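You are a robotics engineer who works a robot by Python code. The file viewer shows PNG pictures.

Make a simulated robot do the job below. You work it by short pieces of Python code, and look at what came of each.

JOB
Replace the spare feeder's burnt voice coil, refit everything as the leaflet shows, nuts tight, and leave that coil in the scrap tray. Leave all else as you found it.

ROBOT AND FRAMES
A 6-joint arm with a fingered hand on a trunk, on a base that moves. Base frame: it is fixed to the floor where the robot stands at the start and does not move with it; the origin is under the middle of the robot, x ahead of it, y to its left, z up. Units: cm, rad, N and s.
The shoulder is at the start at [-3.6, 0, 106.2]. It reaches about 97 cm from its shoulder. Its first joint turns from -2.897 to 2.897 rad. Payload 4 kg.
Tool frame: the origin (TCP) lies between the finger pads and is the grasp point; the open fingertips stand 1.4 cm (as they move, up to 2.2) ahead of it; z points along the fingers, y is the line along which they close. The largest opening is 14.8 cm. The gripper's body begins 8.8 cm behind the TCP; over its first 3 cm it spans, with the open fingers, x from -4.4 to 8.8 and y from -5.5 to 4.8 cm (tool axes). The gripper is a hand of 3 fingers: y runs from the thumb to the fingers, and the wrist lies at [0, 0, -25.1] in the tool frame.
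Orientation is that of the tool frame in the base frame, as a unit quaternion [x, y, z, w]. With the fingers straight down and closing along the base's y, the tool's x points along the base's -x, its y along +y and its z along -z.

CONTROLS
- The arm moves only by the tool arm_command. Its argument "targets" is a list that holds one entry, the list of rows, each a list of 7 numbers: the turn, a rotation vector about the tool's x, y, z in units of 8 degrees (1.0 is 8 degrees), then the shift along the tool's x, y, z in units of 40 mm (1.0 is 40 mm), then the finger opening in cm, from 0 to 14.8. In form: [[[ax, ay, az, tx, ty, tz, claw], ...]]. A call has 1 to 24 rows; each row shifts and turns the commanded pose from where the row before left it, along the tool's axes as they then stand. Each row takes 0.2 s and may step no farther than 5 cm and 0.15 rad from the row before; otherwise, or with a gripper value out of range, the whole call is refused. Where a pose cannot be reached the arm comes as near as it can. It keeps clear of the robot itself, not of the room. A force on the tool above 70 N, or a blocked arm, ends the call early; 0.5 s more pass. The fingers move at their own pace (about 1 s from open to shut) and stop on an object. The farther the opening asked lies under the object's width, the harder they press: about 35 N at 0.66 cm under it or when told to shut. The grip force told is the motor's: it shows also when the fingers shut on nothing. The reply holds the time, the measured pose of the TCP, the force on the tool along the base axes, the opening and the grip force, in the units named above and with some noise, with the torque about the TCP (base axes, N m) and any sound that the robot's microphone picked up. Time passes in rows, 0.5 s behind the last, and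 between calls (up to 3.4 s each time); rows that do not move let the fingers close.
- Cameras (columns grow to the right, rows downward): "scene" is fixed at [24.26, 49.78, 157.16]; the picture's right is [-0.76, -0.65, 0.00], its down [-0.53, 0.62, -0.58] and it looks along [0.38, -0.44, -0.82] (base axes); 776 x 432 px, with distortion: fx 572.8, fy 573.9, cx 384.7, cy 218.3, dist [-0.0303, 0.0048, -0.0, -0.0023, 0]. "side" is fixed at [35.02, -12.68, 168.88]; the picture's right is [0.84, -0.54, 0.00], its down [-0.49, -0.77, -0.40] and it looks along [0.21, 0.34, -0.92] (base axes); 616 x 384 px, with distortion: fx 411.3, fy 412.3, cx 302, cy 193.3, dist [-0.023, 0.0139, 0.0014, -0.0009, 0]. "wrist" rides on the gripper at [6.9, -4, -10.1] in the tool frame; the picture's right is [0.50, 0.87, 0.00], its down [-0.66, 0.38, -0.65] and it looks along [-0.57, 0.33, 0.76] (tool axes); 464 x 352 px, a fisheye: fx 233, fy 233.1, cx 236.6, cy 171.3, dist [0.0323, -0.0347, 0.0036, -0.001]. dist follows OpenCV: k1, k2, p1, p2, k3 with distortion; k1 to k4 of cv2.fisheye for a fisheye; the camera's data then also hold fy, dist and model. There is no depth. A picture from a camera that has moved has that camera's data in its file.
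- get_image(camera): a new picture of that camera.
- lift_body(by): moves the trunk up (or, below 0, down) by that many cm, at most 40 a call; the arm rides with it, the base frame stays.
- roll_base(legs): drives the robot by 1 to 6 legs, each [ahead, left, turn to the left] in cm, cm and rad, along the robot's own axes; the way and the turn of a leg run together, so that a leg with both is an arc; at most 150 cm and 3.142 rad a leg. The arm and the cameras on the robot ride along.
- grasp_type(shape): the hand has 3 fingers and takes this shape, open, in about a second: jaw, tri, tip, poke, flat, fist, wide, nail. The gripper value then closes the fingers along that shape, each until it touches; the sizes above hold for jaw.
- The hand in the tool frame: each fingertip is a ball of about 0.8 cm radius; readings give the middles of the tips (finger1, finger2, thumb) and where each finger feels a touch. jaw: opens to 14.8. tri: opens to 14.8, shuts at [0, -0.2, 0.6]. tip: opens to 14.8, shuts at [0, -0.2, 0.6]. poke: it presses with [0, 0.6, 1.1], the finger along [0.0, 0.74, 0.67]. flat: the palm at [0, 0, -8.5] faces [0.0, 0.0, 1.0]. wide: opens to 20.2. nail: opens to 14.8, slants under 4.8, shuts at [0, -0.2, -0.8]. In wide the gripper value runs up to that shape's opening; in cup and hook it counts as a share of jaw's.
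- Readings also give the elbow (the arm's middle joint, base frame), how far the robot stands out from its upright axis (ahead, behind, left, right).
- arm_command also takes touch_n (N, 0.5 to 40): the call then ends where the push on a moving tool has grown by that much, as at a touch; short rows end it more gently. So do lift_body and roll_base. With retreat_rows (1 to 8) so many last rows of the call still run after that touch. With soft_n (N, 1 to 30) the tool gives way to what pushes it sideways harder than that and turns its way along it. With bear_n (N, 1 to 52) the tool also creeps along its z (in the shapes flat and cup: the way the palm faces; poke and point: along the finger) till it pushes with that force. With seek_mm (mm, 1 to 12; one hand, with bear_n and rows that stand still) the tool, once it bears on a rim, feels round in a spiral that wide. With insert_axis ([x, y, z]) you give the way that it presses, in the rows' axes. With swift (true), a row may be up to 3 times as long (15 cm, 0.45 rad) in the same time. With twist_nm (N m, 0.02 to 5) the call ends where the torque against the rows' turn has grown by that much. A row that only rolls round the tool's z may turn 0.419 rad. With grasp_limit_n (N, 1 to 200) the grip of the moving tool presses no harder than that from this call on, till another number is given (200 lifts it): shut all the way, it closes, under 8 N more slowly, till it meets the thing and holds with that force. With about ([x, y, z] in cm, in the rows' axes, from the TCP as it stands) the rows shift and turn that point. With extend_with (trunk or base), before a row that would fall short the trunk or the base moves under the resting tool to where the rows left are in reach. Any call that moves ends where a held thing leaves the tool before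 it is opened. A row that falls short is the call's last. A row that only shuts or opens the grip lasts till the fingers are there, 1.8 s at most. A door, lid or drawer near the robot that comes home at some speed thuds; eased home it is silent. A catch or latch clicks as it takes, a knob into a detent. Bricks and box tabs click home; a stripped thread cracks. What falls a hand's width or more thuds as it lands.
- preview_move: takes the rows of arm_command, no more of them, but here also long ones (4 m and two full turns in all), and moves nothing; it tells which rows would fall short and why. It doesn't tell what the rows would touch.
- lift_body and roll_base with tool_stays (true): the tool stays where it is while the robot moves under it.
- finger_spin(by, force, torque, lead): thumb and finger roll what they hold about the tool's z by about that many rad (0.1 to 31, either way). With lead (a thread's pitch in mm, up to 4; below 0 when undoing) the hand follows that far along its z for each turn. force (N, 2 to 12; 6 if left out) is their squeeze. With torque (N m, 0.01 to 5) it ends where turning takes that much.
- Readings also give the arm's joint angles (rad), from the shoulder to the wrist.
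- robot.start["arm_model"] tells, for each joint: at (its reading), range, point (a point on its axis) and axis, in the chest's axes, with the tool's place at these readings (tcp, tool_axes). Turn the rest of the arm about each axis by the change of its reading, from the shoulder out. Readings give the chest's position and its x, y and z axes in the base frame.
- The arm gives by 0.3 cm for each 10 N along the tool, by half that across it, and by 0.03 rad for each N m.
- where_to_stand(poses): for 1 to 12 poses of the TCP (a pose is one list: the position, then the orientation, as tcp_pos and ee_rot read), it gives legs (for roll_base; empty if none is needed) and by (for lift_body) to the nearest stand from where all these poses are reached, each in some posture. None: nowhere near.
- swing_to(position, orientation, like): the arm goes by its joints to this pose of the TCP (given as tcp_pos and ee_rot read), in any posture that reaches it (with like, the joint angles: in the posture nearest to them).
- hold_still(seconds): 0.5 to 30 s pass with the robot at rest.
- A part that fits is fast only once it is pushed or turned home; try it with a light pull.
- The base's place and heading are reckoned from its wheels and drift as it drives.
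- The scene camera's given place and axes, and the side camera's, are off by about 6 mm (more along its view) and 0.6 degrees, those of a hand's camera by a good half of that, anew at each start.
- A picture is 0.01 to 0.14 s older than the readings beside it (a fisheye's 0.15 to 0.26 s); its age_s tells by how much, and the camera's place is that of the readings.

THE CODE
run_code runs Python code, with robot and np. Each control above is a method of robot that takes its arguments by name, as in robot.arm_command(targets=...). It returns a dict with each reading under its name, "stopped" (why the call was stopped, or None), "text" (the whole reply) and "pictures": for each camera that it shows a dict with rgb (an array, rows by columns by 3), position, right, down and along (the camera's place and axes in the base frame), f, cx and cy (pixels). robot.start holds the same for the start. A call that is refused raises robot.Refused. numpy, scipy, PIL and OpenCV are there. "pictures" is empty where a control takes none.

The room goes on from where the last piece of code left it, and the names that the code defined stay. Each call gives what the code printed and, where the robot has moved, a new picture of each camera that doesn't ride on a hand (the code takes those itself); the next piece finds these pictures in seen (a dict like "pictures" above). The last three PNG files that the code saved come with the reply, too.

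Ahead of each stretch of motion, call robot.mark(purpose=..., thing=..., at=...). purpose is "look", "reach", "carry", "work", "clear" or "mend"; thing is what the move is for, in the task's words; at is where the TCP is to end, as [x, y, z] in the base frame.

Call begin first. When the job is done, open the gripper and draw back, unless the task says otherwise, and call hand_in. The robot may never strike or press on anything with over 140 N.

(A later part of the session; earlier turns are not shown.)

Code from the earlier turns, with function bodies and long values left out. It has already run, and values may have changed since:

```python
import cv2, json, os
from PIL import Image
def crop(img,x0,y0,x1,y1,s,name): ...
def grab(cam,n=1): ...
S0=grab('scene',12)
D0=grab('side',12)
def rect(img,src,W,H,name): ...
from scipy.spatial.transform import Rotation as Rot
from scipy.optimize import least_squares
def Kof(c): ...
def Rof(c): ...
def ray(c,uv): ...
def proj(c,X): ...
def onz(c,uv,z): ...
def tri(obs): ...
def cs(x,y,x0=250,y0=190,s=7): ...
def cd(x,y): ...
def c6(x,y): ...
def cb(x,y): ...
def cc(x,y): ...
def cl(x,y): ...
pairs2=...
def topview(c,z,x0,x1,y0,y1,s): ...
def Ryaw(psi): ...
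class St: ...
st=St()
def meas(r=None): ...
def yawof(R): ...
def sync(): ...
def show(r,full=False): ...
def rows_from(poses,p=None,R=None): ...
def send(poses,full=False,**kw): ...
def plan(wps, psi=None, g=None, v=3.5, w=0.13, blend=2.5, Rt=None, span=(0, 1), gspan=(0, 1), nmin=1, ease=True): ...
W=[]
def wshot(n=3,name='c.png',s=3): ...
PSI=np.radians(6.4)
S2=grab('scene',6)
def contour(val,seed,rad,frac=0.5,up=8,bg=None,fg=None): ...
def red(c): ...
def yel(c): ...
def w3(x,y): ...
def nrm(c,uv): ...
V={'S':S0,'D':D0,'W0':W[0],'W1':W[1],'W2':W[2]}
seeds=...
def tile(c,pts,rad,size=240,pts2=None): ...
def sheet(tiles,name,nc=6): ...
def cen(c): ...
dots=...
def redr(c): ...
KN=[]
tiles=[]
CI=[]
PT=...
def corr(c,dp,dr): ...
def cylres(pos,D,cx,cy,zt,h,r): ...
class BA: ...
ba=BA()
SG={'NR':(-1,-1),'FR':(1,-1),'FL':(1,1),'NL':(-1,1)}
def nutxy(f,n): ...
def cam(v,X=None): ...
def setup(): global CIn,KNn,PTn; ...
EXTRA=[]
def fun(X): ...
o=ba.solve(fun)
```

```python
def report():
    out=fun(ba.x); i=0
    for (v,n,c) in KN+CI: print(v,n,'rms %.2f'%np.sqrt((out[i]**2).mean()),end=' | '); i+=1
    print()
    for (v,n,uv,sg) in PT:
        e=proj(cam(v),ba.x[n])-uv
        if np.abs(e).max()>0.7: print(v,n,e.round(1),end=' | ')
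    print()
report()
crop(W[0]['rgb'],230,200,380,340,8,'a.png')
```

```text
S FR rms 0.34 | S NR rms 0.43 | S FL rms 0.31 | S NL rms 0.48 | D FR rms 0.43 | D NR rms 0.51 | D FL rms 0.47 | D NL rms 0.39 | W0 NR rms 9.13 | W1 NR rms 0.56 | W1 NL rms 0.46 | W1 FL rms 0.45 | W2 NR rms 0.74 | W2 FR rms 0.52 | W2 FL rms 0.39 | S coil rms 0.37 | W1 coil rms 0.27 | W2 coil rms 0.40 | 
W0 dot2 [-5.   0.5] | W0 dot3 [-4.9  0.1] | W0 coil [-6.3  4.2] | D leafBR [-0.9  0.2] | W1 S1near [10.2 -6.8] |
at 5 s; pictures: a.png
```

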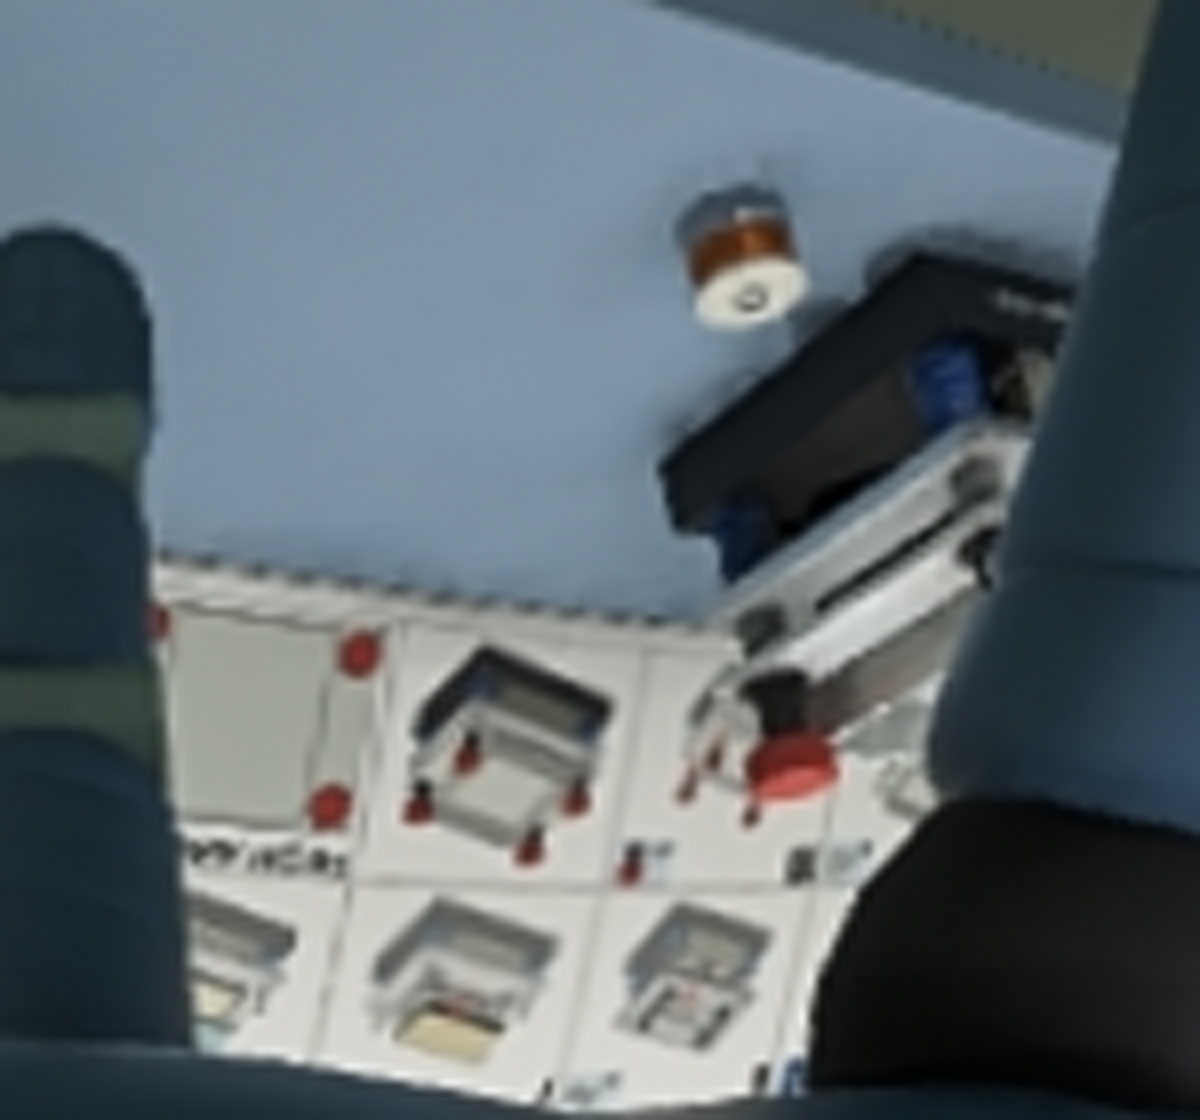

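```python
KN=[(v,('FR' if v=='W0' else n),c) for v,n,c in KN]
PT=[p for p in PT if not (p[0]=='W1' and p[1]=='S1near') and not (p[0]=='W0' and p[1]=='coil')]
PT+=[('W0','coil',np.array(cs(750,294,230,200,8)),0.5),('W1','S1far',np.array(w3(1040,751)),1.5)]
def s2(x,y): return cs(x,y,250,130,6)
PT+=[('S','rimFR',np.array(cs(551,253)),0.5),('W2','rimFR',np.array(w3(597,640)),1.5),
('S','rimNR',np.array(cs(987,511)),0.5),('D','rimNR',np.array(cd(600,997)),1.0),
('S','rimNL',np.array(cs(704,870)),0.5),('D','rimNL',np.array(cd(408,778)),0.6),('W1','rimNL',np.array(w3(1078,627)),0.8),
('D','rimFL',np.array(cd(683,585)),0.6),('W1','rimFL',np.array(w3(920,745)),0.8),('W2','rimFL',np.array(w3(838,715)),0.8)]
setup(); o=ba.solve(fun); print(o.cost,len(o.fun)); report()
for n in ba.x: print(n,ba.x[n],ba.sd[n])
for n in SG: print(n,nutxy(ba.x['feed'],n))
crop(W[1]['rgb'],225,120,385,270,9,'a.png')
crop(W[2]['rgb'],160,50,330,260,7,'b.png')
```

```text
98.98467330066586 921
S FR rms 0.33 | S NR rms 0.36 | S FL rms 0.33 | S NL rms 0.45 | D FR rms 0.24 | D NR rms 0.47 | D FL rms 0.42 | D NL rms 0.30 | W0 FR rms 0.35 | W1 NR rms 0.45 | W1 NL rms 0.48 | W1 FL rms 0.40 | W2 NR rms 0.53 | W2 FR rms 0.45 | W2 FL rms 0.40 | S coil rms 0.20 | W1 coil rms 0.29 | W2 coil rms 0.31 | 
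D leafBR [-0.8  0.1] | W1 L1near [0.9 0.2] | W0 coil [0.2 1.4] | W1 S1far [-0.3  1.4] | W1 rimNL [-0.8  0.3] | 
S [ 0.892 -0.452 -0.3   -0.    -0.012 -0.017] [0.387 0.316 0.399 0.003 0.004 0.003]
D [-0.135 -0.026  0.489 -0.004 -0.004  0.001] [0.358 0.334 0.41  0.004 0.004 0.003]
W [ 0.16  -0.041  0.074  0.     0.002  0.   ] [0.235 0.226 0.31  0.003 0.003 0.003]
feed [54.793 23.628  0.12   4.161  6.108 91.629  1.156  1.078] [0.271 0.259 0.003 0.023 0.032 0.305 0.012 0.037]
coil [51.596 10.094 83.163] [0.277 0.255 0.317]
coilr [1.296] [0.011]
nW0 [ 0.016  0.022 -0.01  -0.003  0.003 -0.   ] [0.027 0.028 0.026 0.002 0.002 0.001]
nW1 [-0.049 -0.121 -0.016  0.004 -0.006 -0.   ] [0.038 0.07  0.026 0.002 0.002 0.001]
nW2 [ 0.023  0.03   0.031 -0.     0.     0.   ] [0.028 0.03  0.03  0.001 0.001 0.001]
scr2 [ 65.834 -13.558  82.904] [0.353 0.319 0.431]
S1far [64.307 53.349 81.577] [0.359 0.356 0.456]
dot1 [73.223  7.241 83.067] [0.326 0.276 0.344]
L1near [47.301 37.093 81.727] [0.292 0.295 0.381]
leafBL [67.627 46.056 81.271] [0.367 0.334 0.467]
dot2 [72.396 14.498 83.011] [0.318 0.274 0.335]
leafBR [72.603  5.047 81.202] [0.359 0.285 0.39 ]
scr1 [ 58.054 -12.683  83.04 ] [0.331 0.311 0.422]
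dot0 [75.712  7.532 87.353] [0.326 0.276 0.335]
S1near [60.267 52.835 81.759] [0.354 0.35  0.487]
L2far [54.074 46.876 81.753] [0.324 0.325 0.462]
leafTR [ 87.221   6.766 106.944] [0.38  0.296 0.351]
dot3 [74.854 14.79  87.342] [0.319 0.275 0.328]
L1far [55.125 38.03  81.834] [0.315 0.302 0.432]
scr4 [ 57.268 -20.449  83.044] [0.341 0.332 0.441]
scr3 [ 65.011 -21.191  82.963] [0.365 0.342 0.452]
rimFL [59.527 28.956 90.348] [0.326 0.342 0.368]
rimNL [48.728 27.649 90.517] [0.273 0.268 0.326]
rimFR [60.657 19.727 90.427] [0.308 0.273 0.359]
rimNR [50.038 18.322 90.243] [0.291 0.278 0.405]
NR [51.392 17.067]
FR [59.654 18.061]
FL [58.194 30.189]
NL [49.932 29.195]
at 5 s; pictures: a.png, b.png
```

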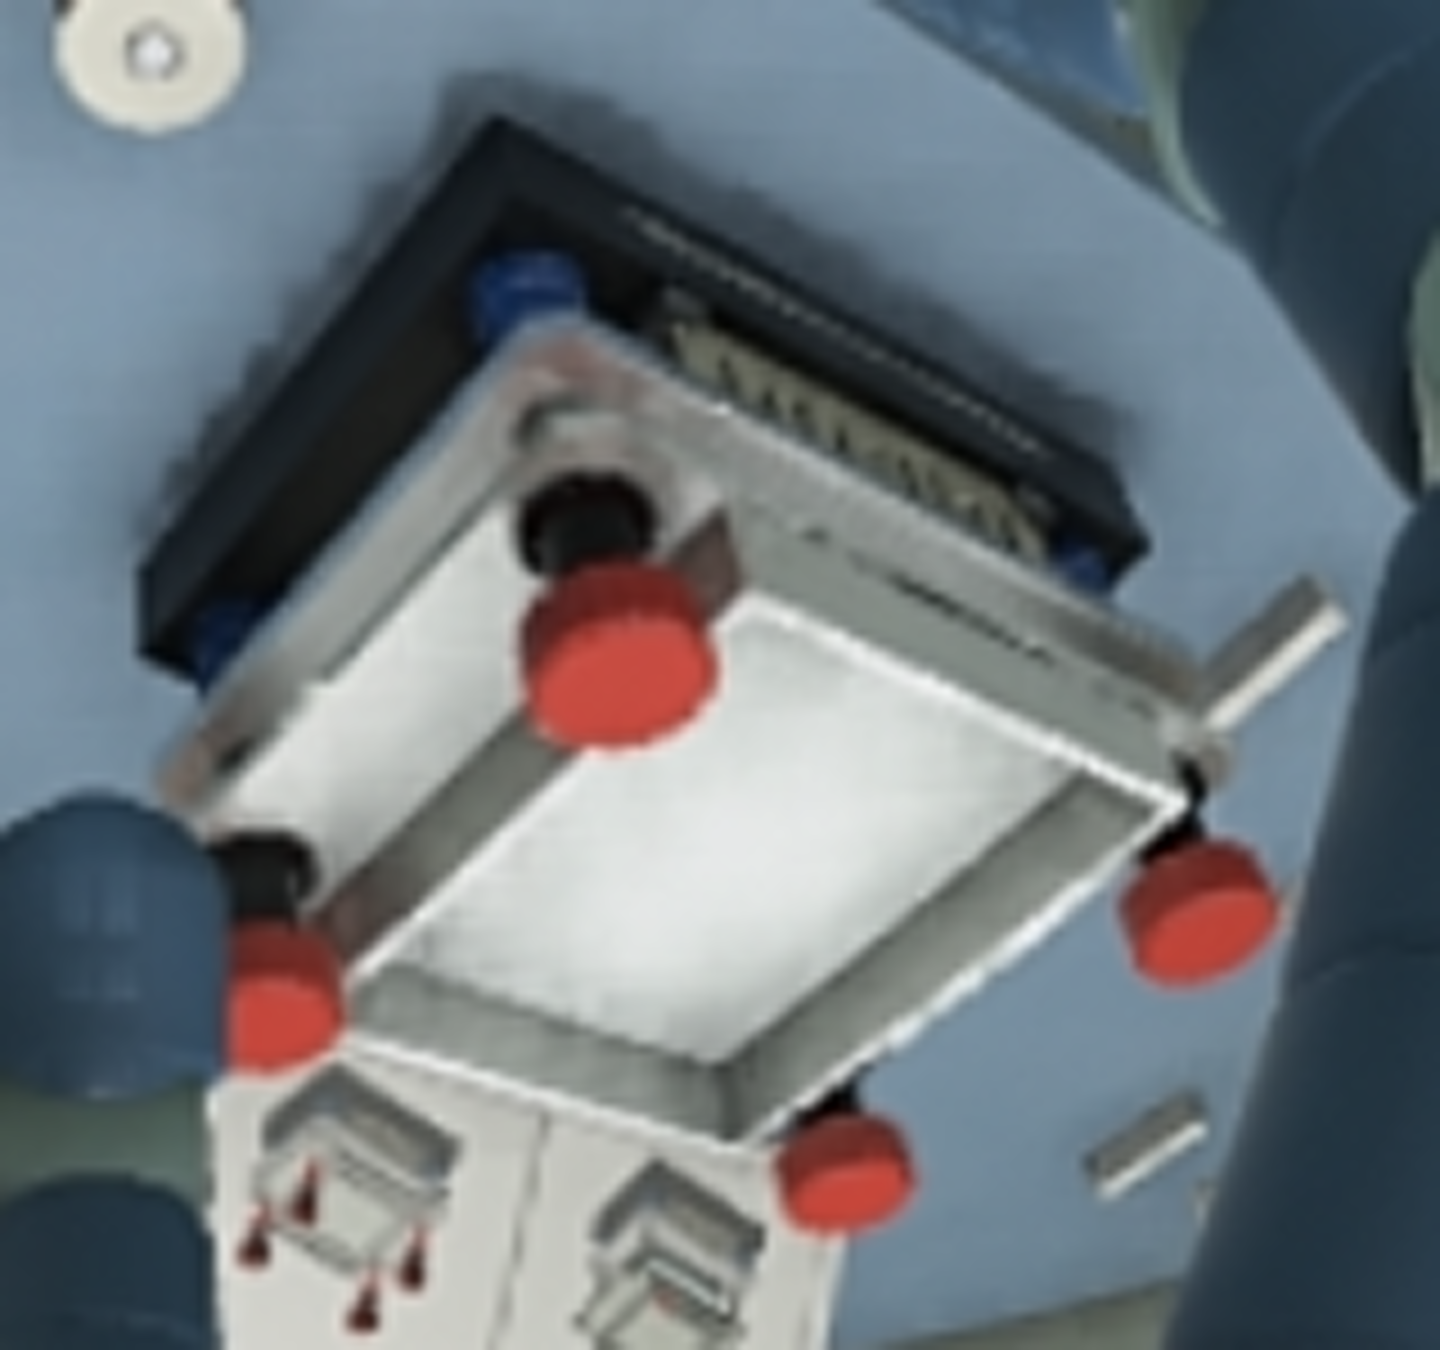

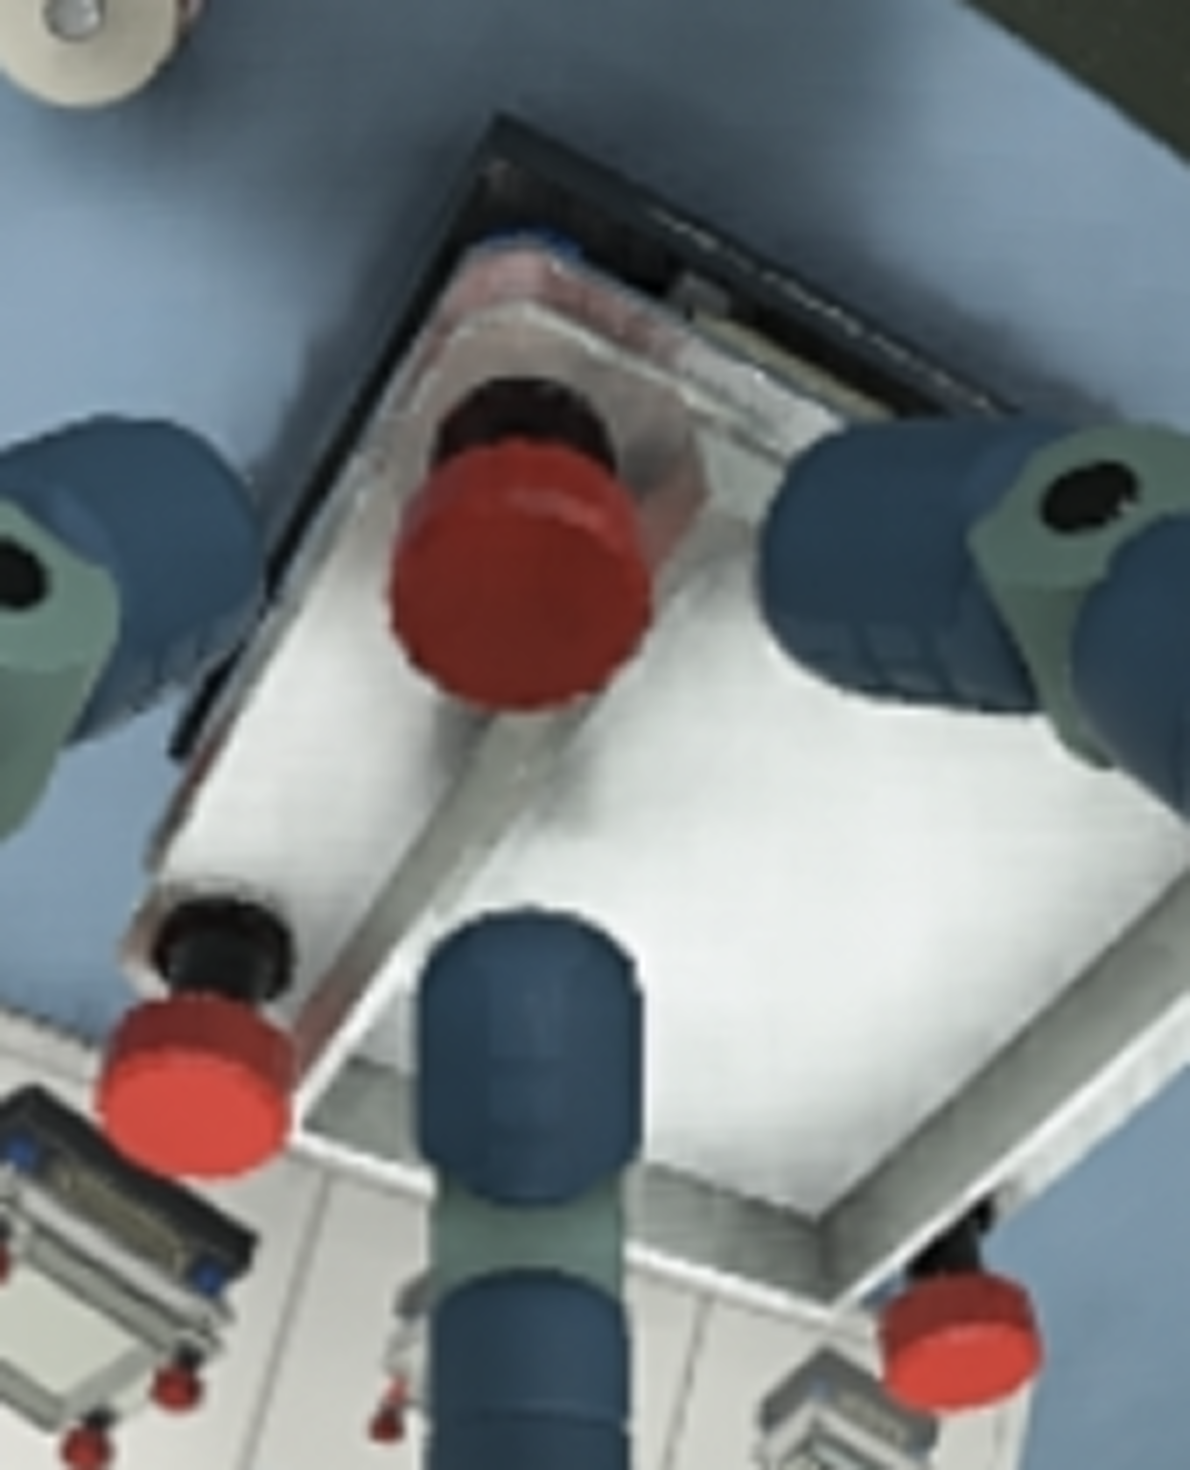

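```python
def sphere_outline(c,X,r,n=40):
    d=X-c['position']; L=np.linalg.norm(d); d/=L; a=np.cross(d,[0,0,1.]); a/=np.linalg.norm(a); b=np.cross(d,a)
    t=np.linspace(0,2*np.pi,n,endpoint=False); rr=r*L/np.sqrt(L*L-r*r)
    return proj(c,X+rr*(np.outer(np.cos(t),a)+np.outer(np.sin(t),b)))
tiles=[]
for i in range(3):
    c=corr(W[i],ba.x['W'][:3],ba.x['W'][3:]); p,R=W[i]['tcp']
    for t in W[i]['tips']:
        X=p+R@t; tiles.append(tile(c,sphere_outline(c,X,0.8),30,420,sphere_outline(W[i],X,0.8)))
sheet(tiles,'a.png',3)
for w in W: 
    p,R=w['tcp']; print(R.T@(w['position']-p),R.T@w['right'],R.T@w['along'])
```

```text
[  7.01  -4.09 -10.08] [ 0.499  0.867 -0.   ] [-0.566  0.326  0.757]
[  6.988  -3.972 -10.034] [0.502 0.865 0.001] [-0.566  0.327  0.756]
[  6.996  -4.032 -10.093] [0.501 0.865 0.001] [-0.566  0.327  0.757]
at 5 s; pictures: a.png
```

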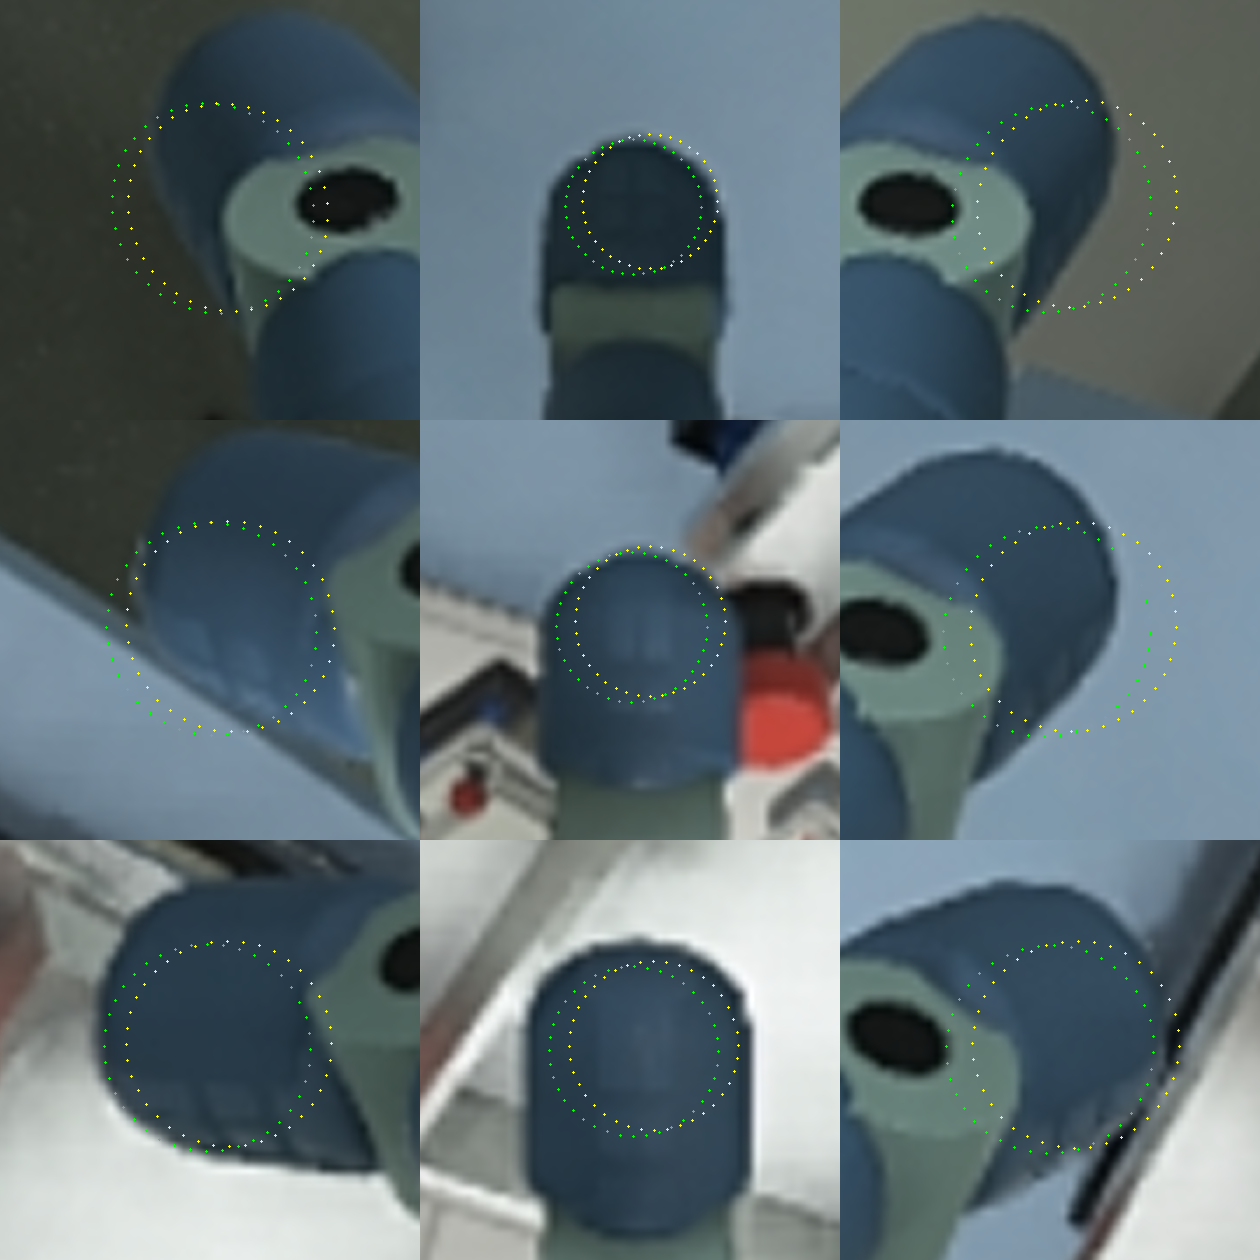

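```python
off=np.array([-0.05,-0.03,0.14])
r=send(plan([np.array([51.42,17.05,91.9])-off],g=3.6,v=0.8),full=True,touch_n=3)
wshot(6)
V['W3']=W[3]; c=contour(redr(W[3]),proj(cam('W3'),[*nutxy(ba.x['feed'],'NR'),91.3]),36,bg=0,frac=0.55)
S3=grab('scene',6)
crop(S3['rgb'],330,190,450,300,10,'a.png')
```

```text
t 6.3 p [51.37 17.03 92.02] yaw 6.2 z [-0.002, -0.0, -1.0] F [0.3, 0.2, 1.0] M [0.03, 0.02, -0.02] gap 3.63 gf 0.2 stop None ["joints allow a turn about the tool's z of: [4.363, -1.571]"]
  tips [[2.29, 1.34, 0.58], [-2.23, 1.3, 0.61], [0.0, -2.57, 0.58]] j [-0.314, 0.518, 0.0, 1.466, -0.063, 0.993, -1.335]
W 3 [ 44.95  12.12 102.  ]
at 6 s; pictures: scene, side, c.png, a.png
```

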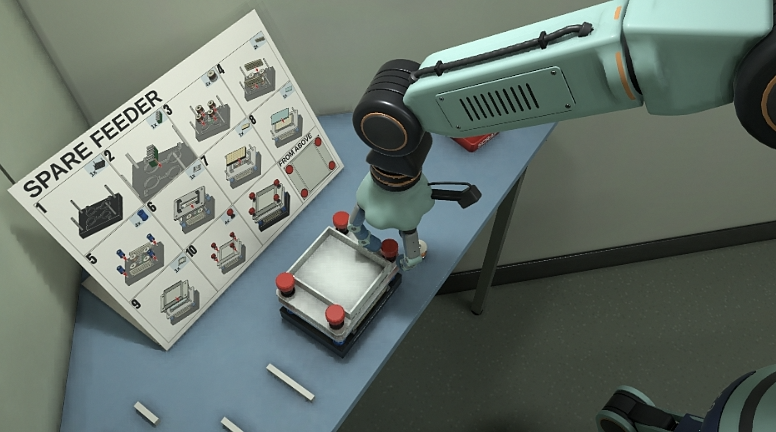

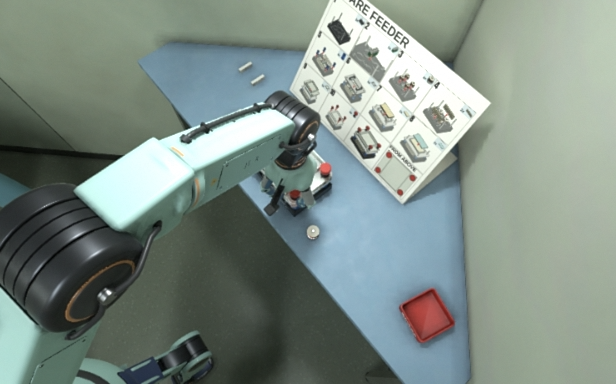

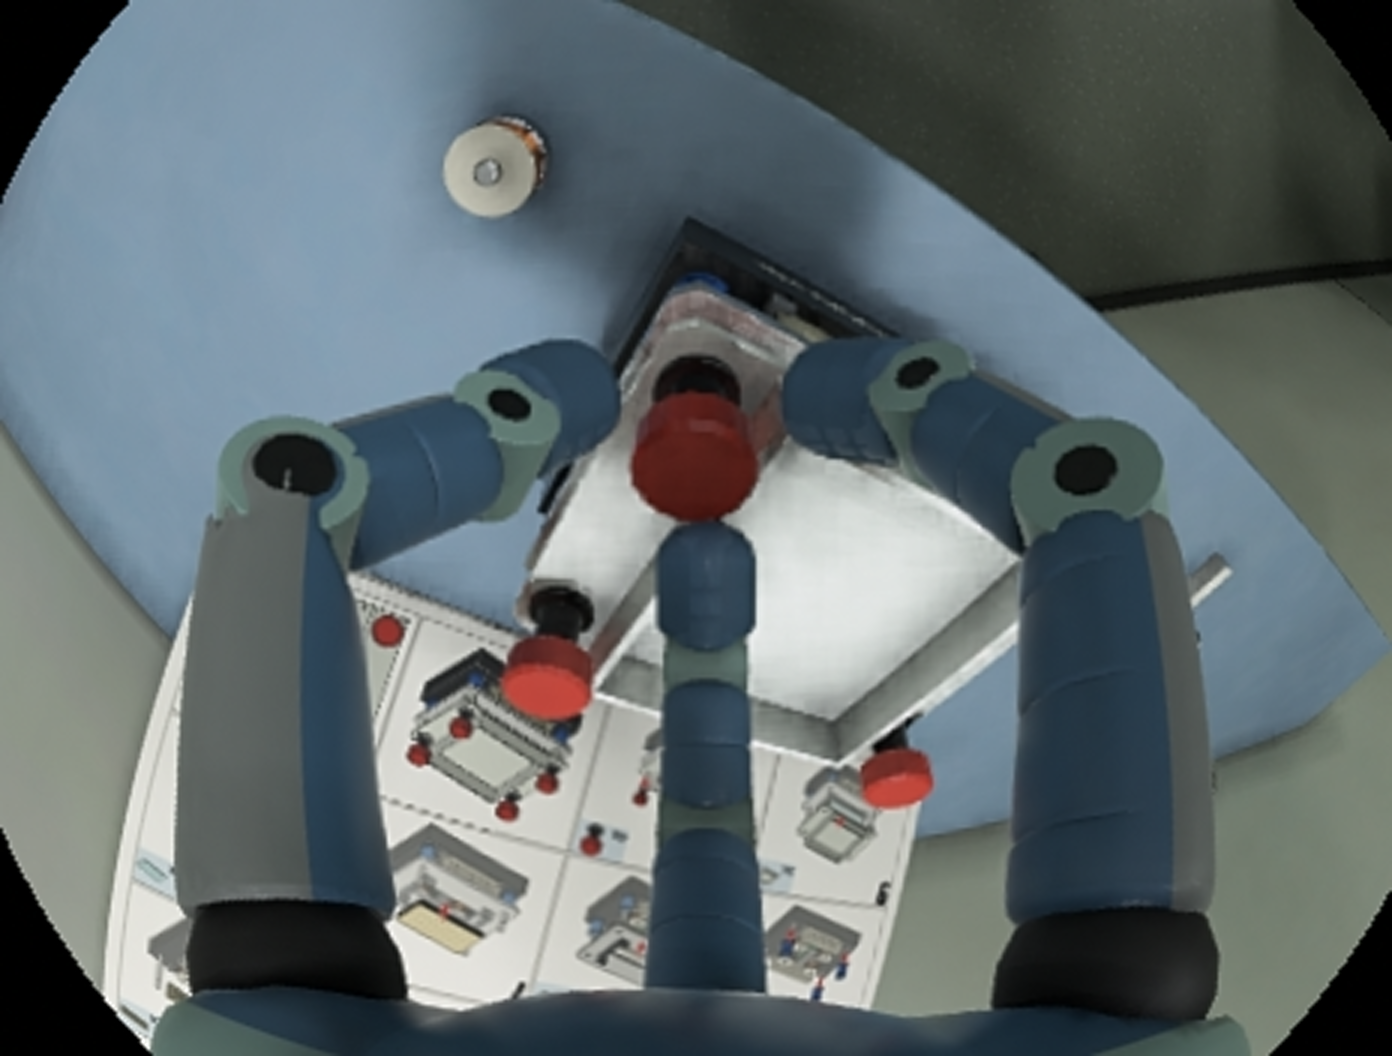

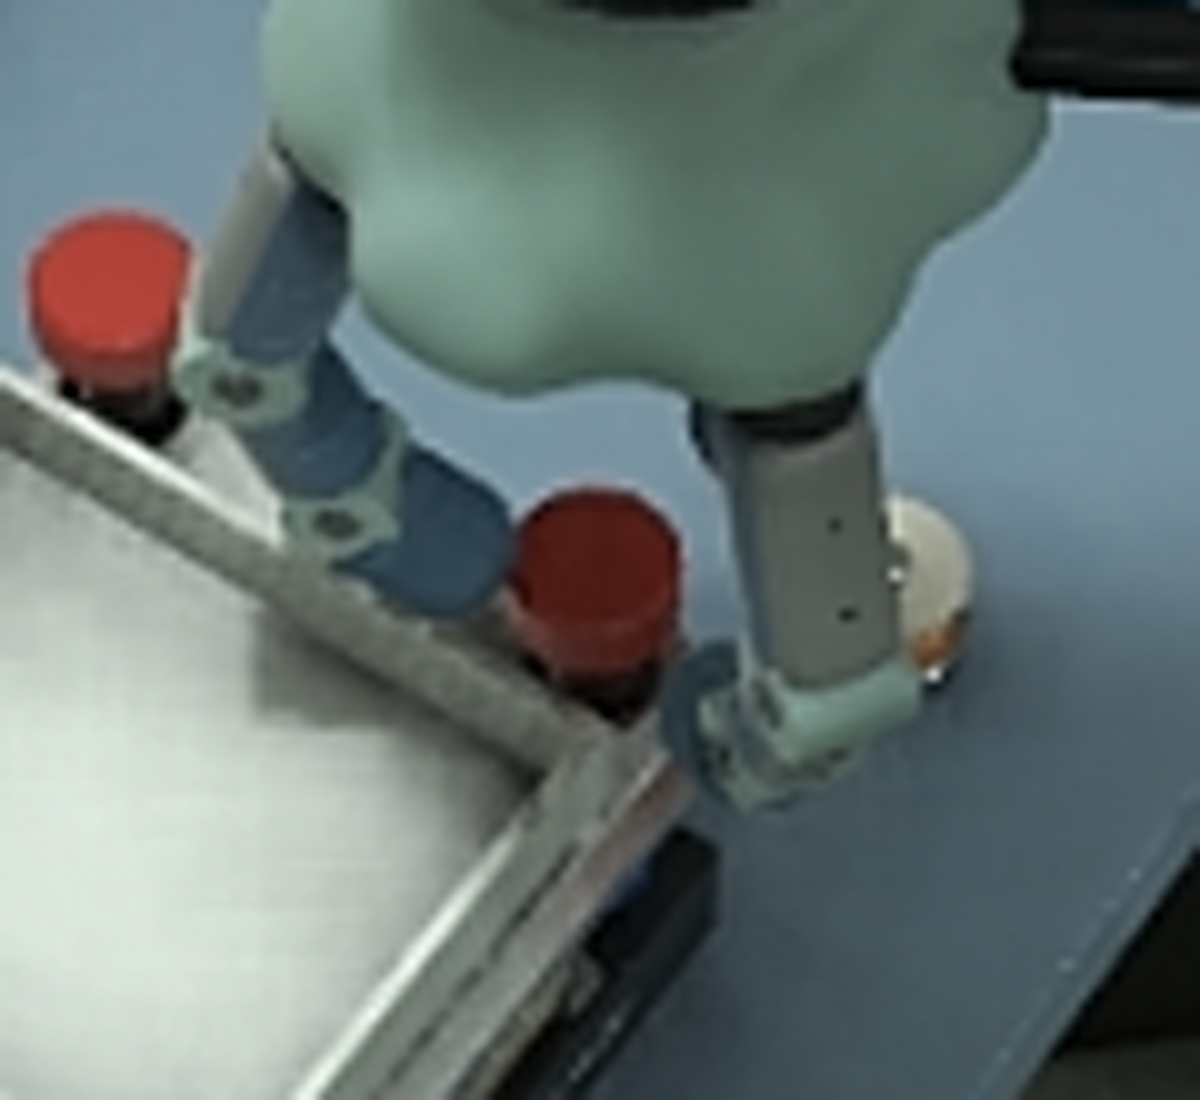

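```python
def addview(i,nuts=(),coil=False,dotids=(),draw=True):
    v='W%d'%i; V[v]=W[i]; tl=[]; cv=cam(v); f=ba.x['feed']
    for n in nuts:
        X=np.array([*nutxy(f,n),f[5]-.4]); rad=int(233*1.9/np.linalg.norm(X-cv['position']))+3
        c=contour(redr(W[i]),proj(cv,X),rad,bg=0,frac=0.55); KN.append((v,n,c)); tl.append(tile(W[i],c,rad))
    if coil:
        X=ba.x['coil']; rad=int(233*2.2/np.linalg.norm(X-cv['position']))+3; g=W[i]['f32']
        c=contour(g[...,1]*0.5+g[...,0]*0.5,proj(cv,X+[0.6,0.4,0]),rad+5); CI.append((v,'coil',c)); tl.append(tile(W[i],c,rad))
    for k in dotids:
        c=contour(red(W[i]),proj(cv,ba.x['dot%d'%k]),8,bg=0); PT.append((v,'dot%d'%k,cen(c),0.25)); tl.append(tile(W[i],c,8))
    if draw and tl: sheet(tl,'b.png')
def setup():
    for v in V:
        if v[0]=='W': ba.add('n'+v,np.zeros(6),[.06]*3+[.003]*3)
    for n in set(p[1] for p in PT):
        if n not in ba.x: ba.add(n,tri([(cam(p[0]),p[2]) for p in PT if p[1]==n])[0])
    global KNn,CIn,PTn
    KNn=[nrm(V[v],c) for v,n,c in KN]; CIn=[nrm(V[v],c) for v,n,c in CI]; PTn=[nrm(V[p[0]],p[2])[0] for p in PT]
ba.pr['W']=(np.array([0.16,0,0,0,0,0]),np.array([.05,.25,.3,.005,.005,.005]))
addview(3,['NR','FR','FL'],True,[2]); setup(); o=ba.solve(fun); print(o.cost); 
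for n in ['W','feed','nW0','nW1','nW2','nW3']: print(n,ba.x[n],ba.sd[n])
print(nutxy(ba.x['feed'],'NR'))
```

```text
115.90960687574592
W [ 0.165  0.028  0.111  0.004 -0.001  0.004] [0.05  0.226 0.278 0.003 0.003 0.003]
feed [54.85  23.451  0.116  4.151  6.084 91.578  1.15   1.081] [0.221 0.187 0.004 0.027 0.038 0.292 0.011 0.029]
nW0 [ 0.023  0.043 -0.005 -0.003  0.006  0.   ] [0.06  0.064 0.059 0.002 0.003 0.003]
nW1 [-0.094 -0.205 -0.078  0.005 -0.006  0.   ] [0.067 0.087 0.062 0.003 0.002 0.002]
nW2 [-0.037 -0.012  0.034  0.002 -0.001  0.001] [0.053 0.05  0.046 0.002 0.002 0.002]
nW3 [ 0.151  0.098  0.044 -0.001  0.001 -0.   ] [0.061 0.056 0.048 0.002 0.002 0.002]
[51.429 16.929]
at 6 s; pictures: b.png
```

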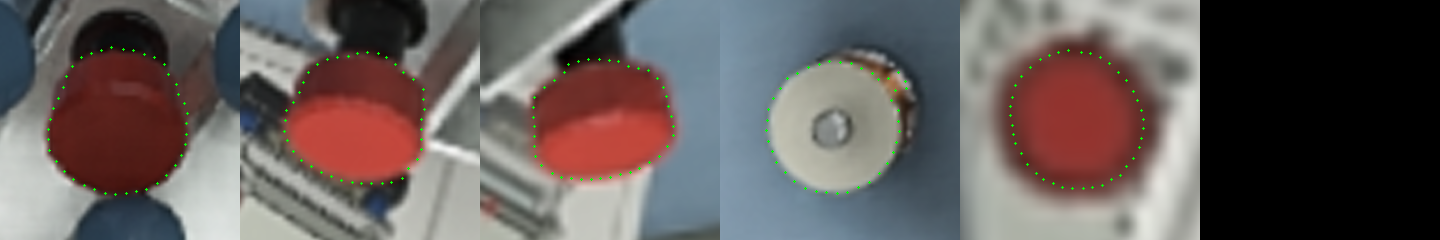

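```python
def wc(w): return corr(w,ba.x['W'][:3],ba.x['W'][3:])
def fitknob(w,guess,fixz=True,name='b.png'):
    cv=wc(w); f=ba.x['feed']; X=np.array(guess,float); rad=int(233*2.0/np.linalg.norm(X-cv['position']))+3
    c=contour(redr(w),proj(cv,X-[0,0,.3]),rad,bg=0,frac=0.55); D=ray(cv,c)
    o=least_squares(lambda x:cylres(cv['position'],D,x[0],x[1],X[2] if fixz else x[2],f[7],f[6]),X[:2] if fixz else X,loss='soft_l1',f_scale=0.03)
    if name: sheet([tile(w,c,rad,360)],name,1)
    return (np.r_[o.x,X[2]] if fixz else o.x),np.sqrt((o.fun**2).mean())
n0,e=fitknob(W[3],[51.43,16.93,91.58],name=None); print(n0,e,fitknob(W[3],[51.43,16.93,91.58],False,None))
p,R=meas(); d=np.r_[n0[:2]-p[:2],-0.2]; print(d,st.p)
robot.mark(purpose='reach',thing='near right nut',at=list(p+d))
r=send(plan([st.p+d],g=3.1,v=0.3),full=True,touch_n=3)
r=send([(st.p,st.R,0.0)],full=True,grasp_limit_n=6)
wshot(6)
```

```text
[51.4   16.687 91.58 ] 0.03464861892935636 (array([51.426, 16.704, 91.536]), np.float64(0.03359780641737228))
[ 0.03  -0.343 -0.2  ] [51.47 17.08 91.76]
t 7.4 p [51.44 16.81 91.77] yaw 6.2 z [-0.002, -0.0, -1.0] F [1.0, 1.5, 1.8] M [0.01, -0.03, 0.01] gap 3.08 gf 0.0 stop stopped in row 2: the force on the tool changed by as much as was asked; the commanded pose now lies on the row's line, as far along as the tool got ['touch: [-, [-1.68, 0.97, 1.0], -]', "joints allow a turn about the tool's z of: [4.363, -1.571]", "stopped in row 2: the force on the tool changed by as much as was asked; the commanded pose now lies on the row's line, as far along as the tool got"]
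  tips [[2.01, 1.02, 0.6], [-2.15, 1.21, 0.66], [0.07, -2.35, 0.68]] j [-0.312, 0.52, 0.0, 1.468, -0.063, 0.99, -1.339]
t 8.7 p [51.4  16.86 91.85] yaw 6.2 z [-0.002, -0.0, -1.0] F [-1.2, -1.5, 1.7] M [-0.02, -0.03, -0.03] gap 1.43 gf 5.0 stop None ['mean force: [-0.27, 0.07, 1.4]', 'touch: [[0.46, 0.41, 1.1], [-1.7, 0.98, 1.14], [-0.24, -0.76, 0.92]]', "joints allow a turn about the tool's z of: [4.363, -1.571]"]
  tips [[0.97, 0.52, 0.57], [-2.15, 1.21, 0.66], [0.0, -1.18, 0.57]] j [-0.312, 0.52, 0.0, 1.468, -0.063, 0.991, -1.337]
W 4 [ 44.92  11.99 102.03]
at 9 s; pictures: scene, side, c.png
```

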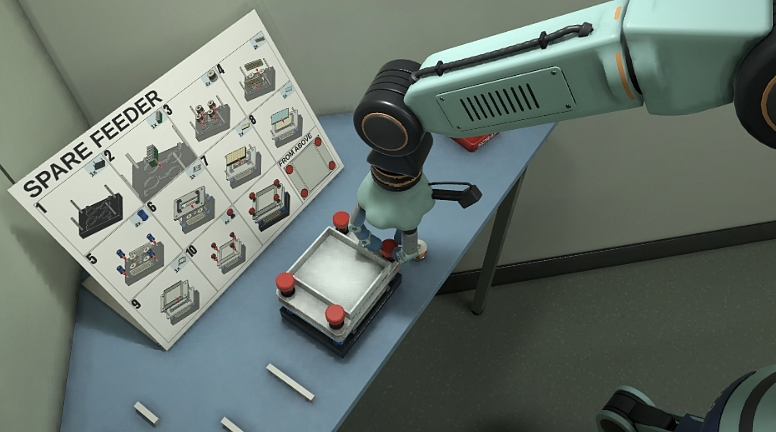

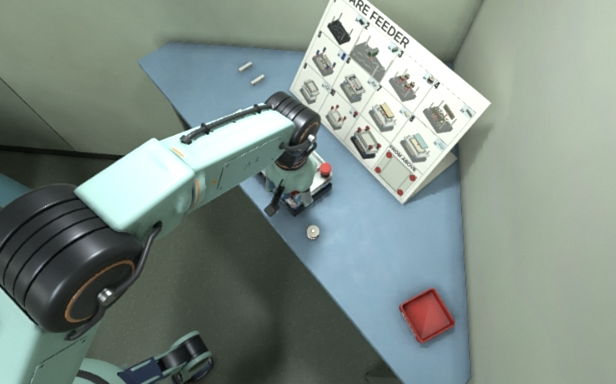

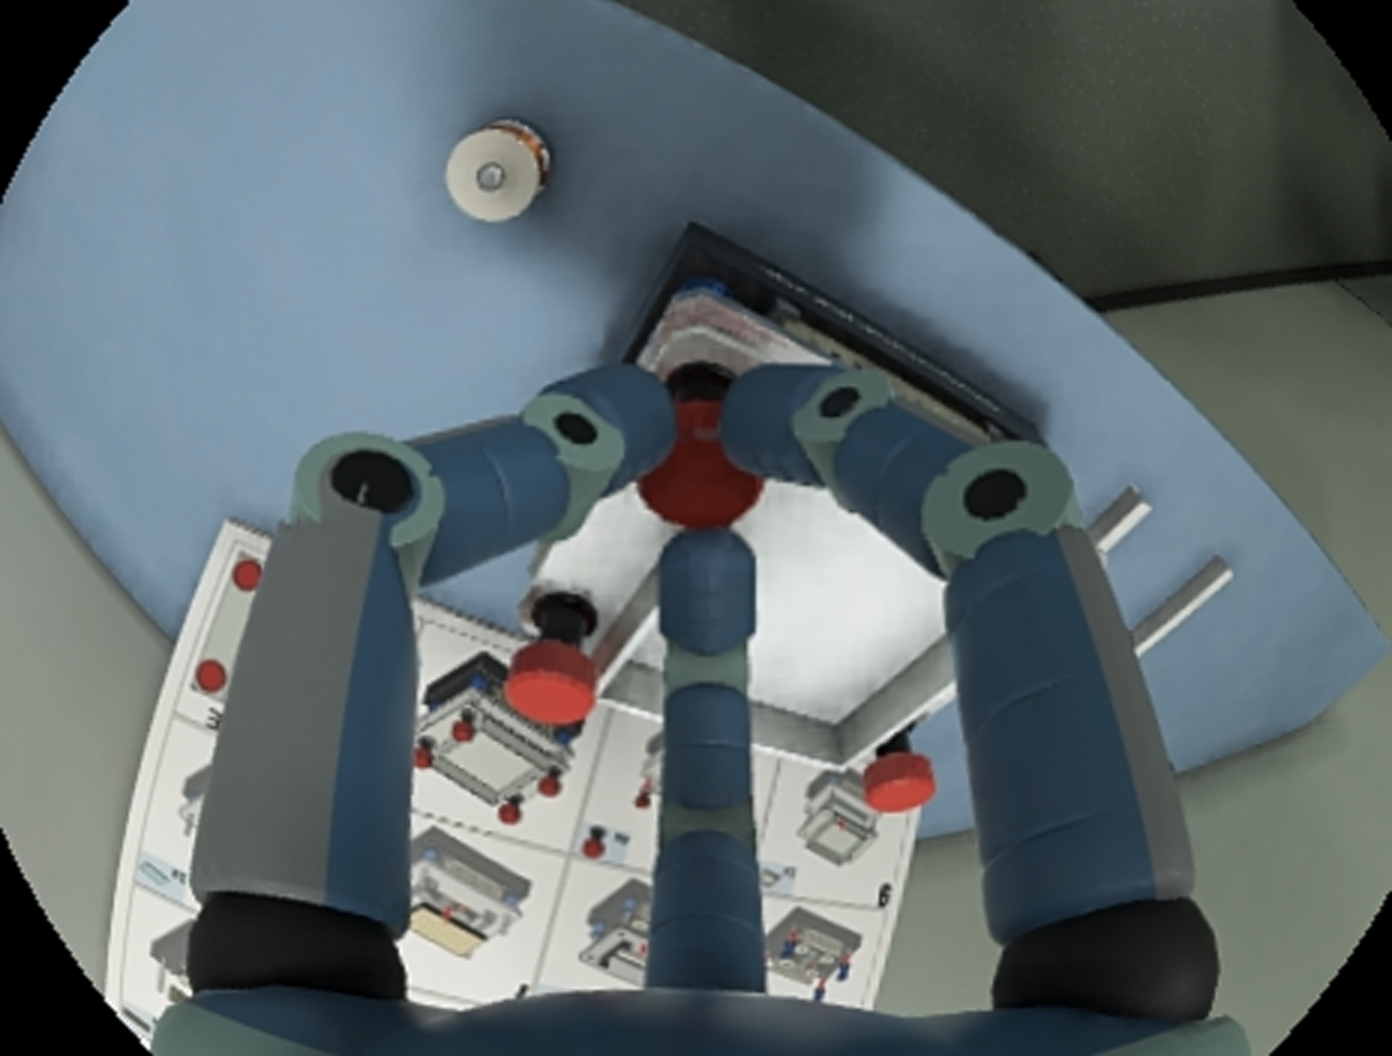

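```python
def tipview(dp,name,idx=(0,1,2,3,4),r=0.8):
    tiles=[]
    for i in idx:
        c=corr(W[i],np.array(dp,float),np.zeros(3)); p,R=W[i]['tcp']
        p=W[i]['position']-R@np.array([7.0,-4.04,-10.08])
        for t in W[i]['tips']:
            X=p+R@t; tiles.append(tile(c,sphere_outline(c,X,r),30,280))
    sheet(tiles,name,3)
tipview([0.16,0,1.0],'a.png'); tipview([0.16,0.15,0.7],'b.png')
S4=grab('scene',6); crop(S4['rgb'],330,190,450,300,10,'c.png')
```

```text
at 9 s; pictures: a.png, b.png, c.png
```

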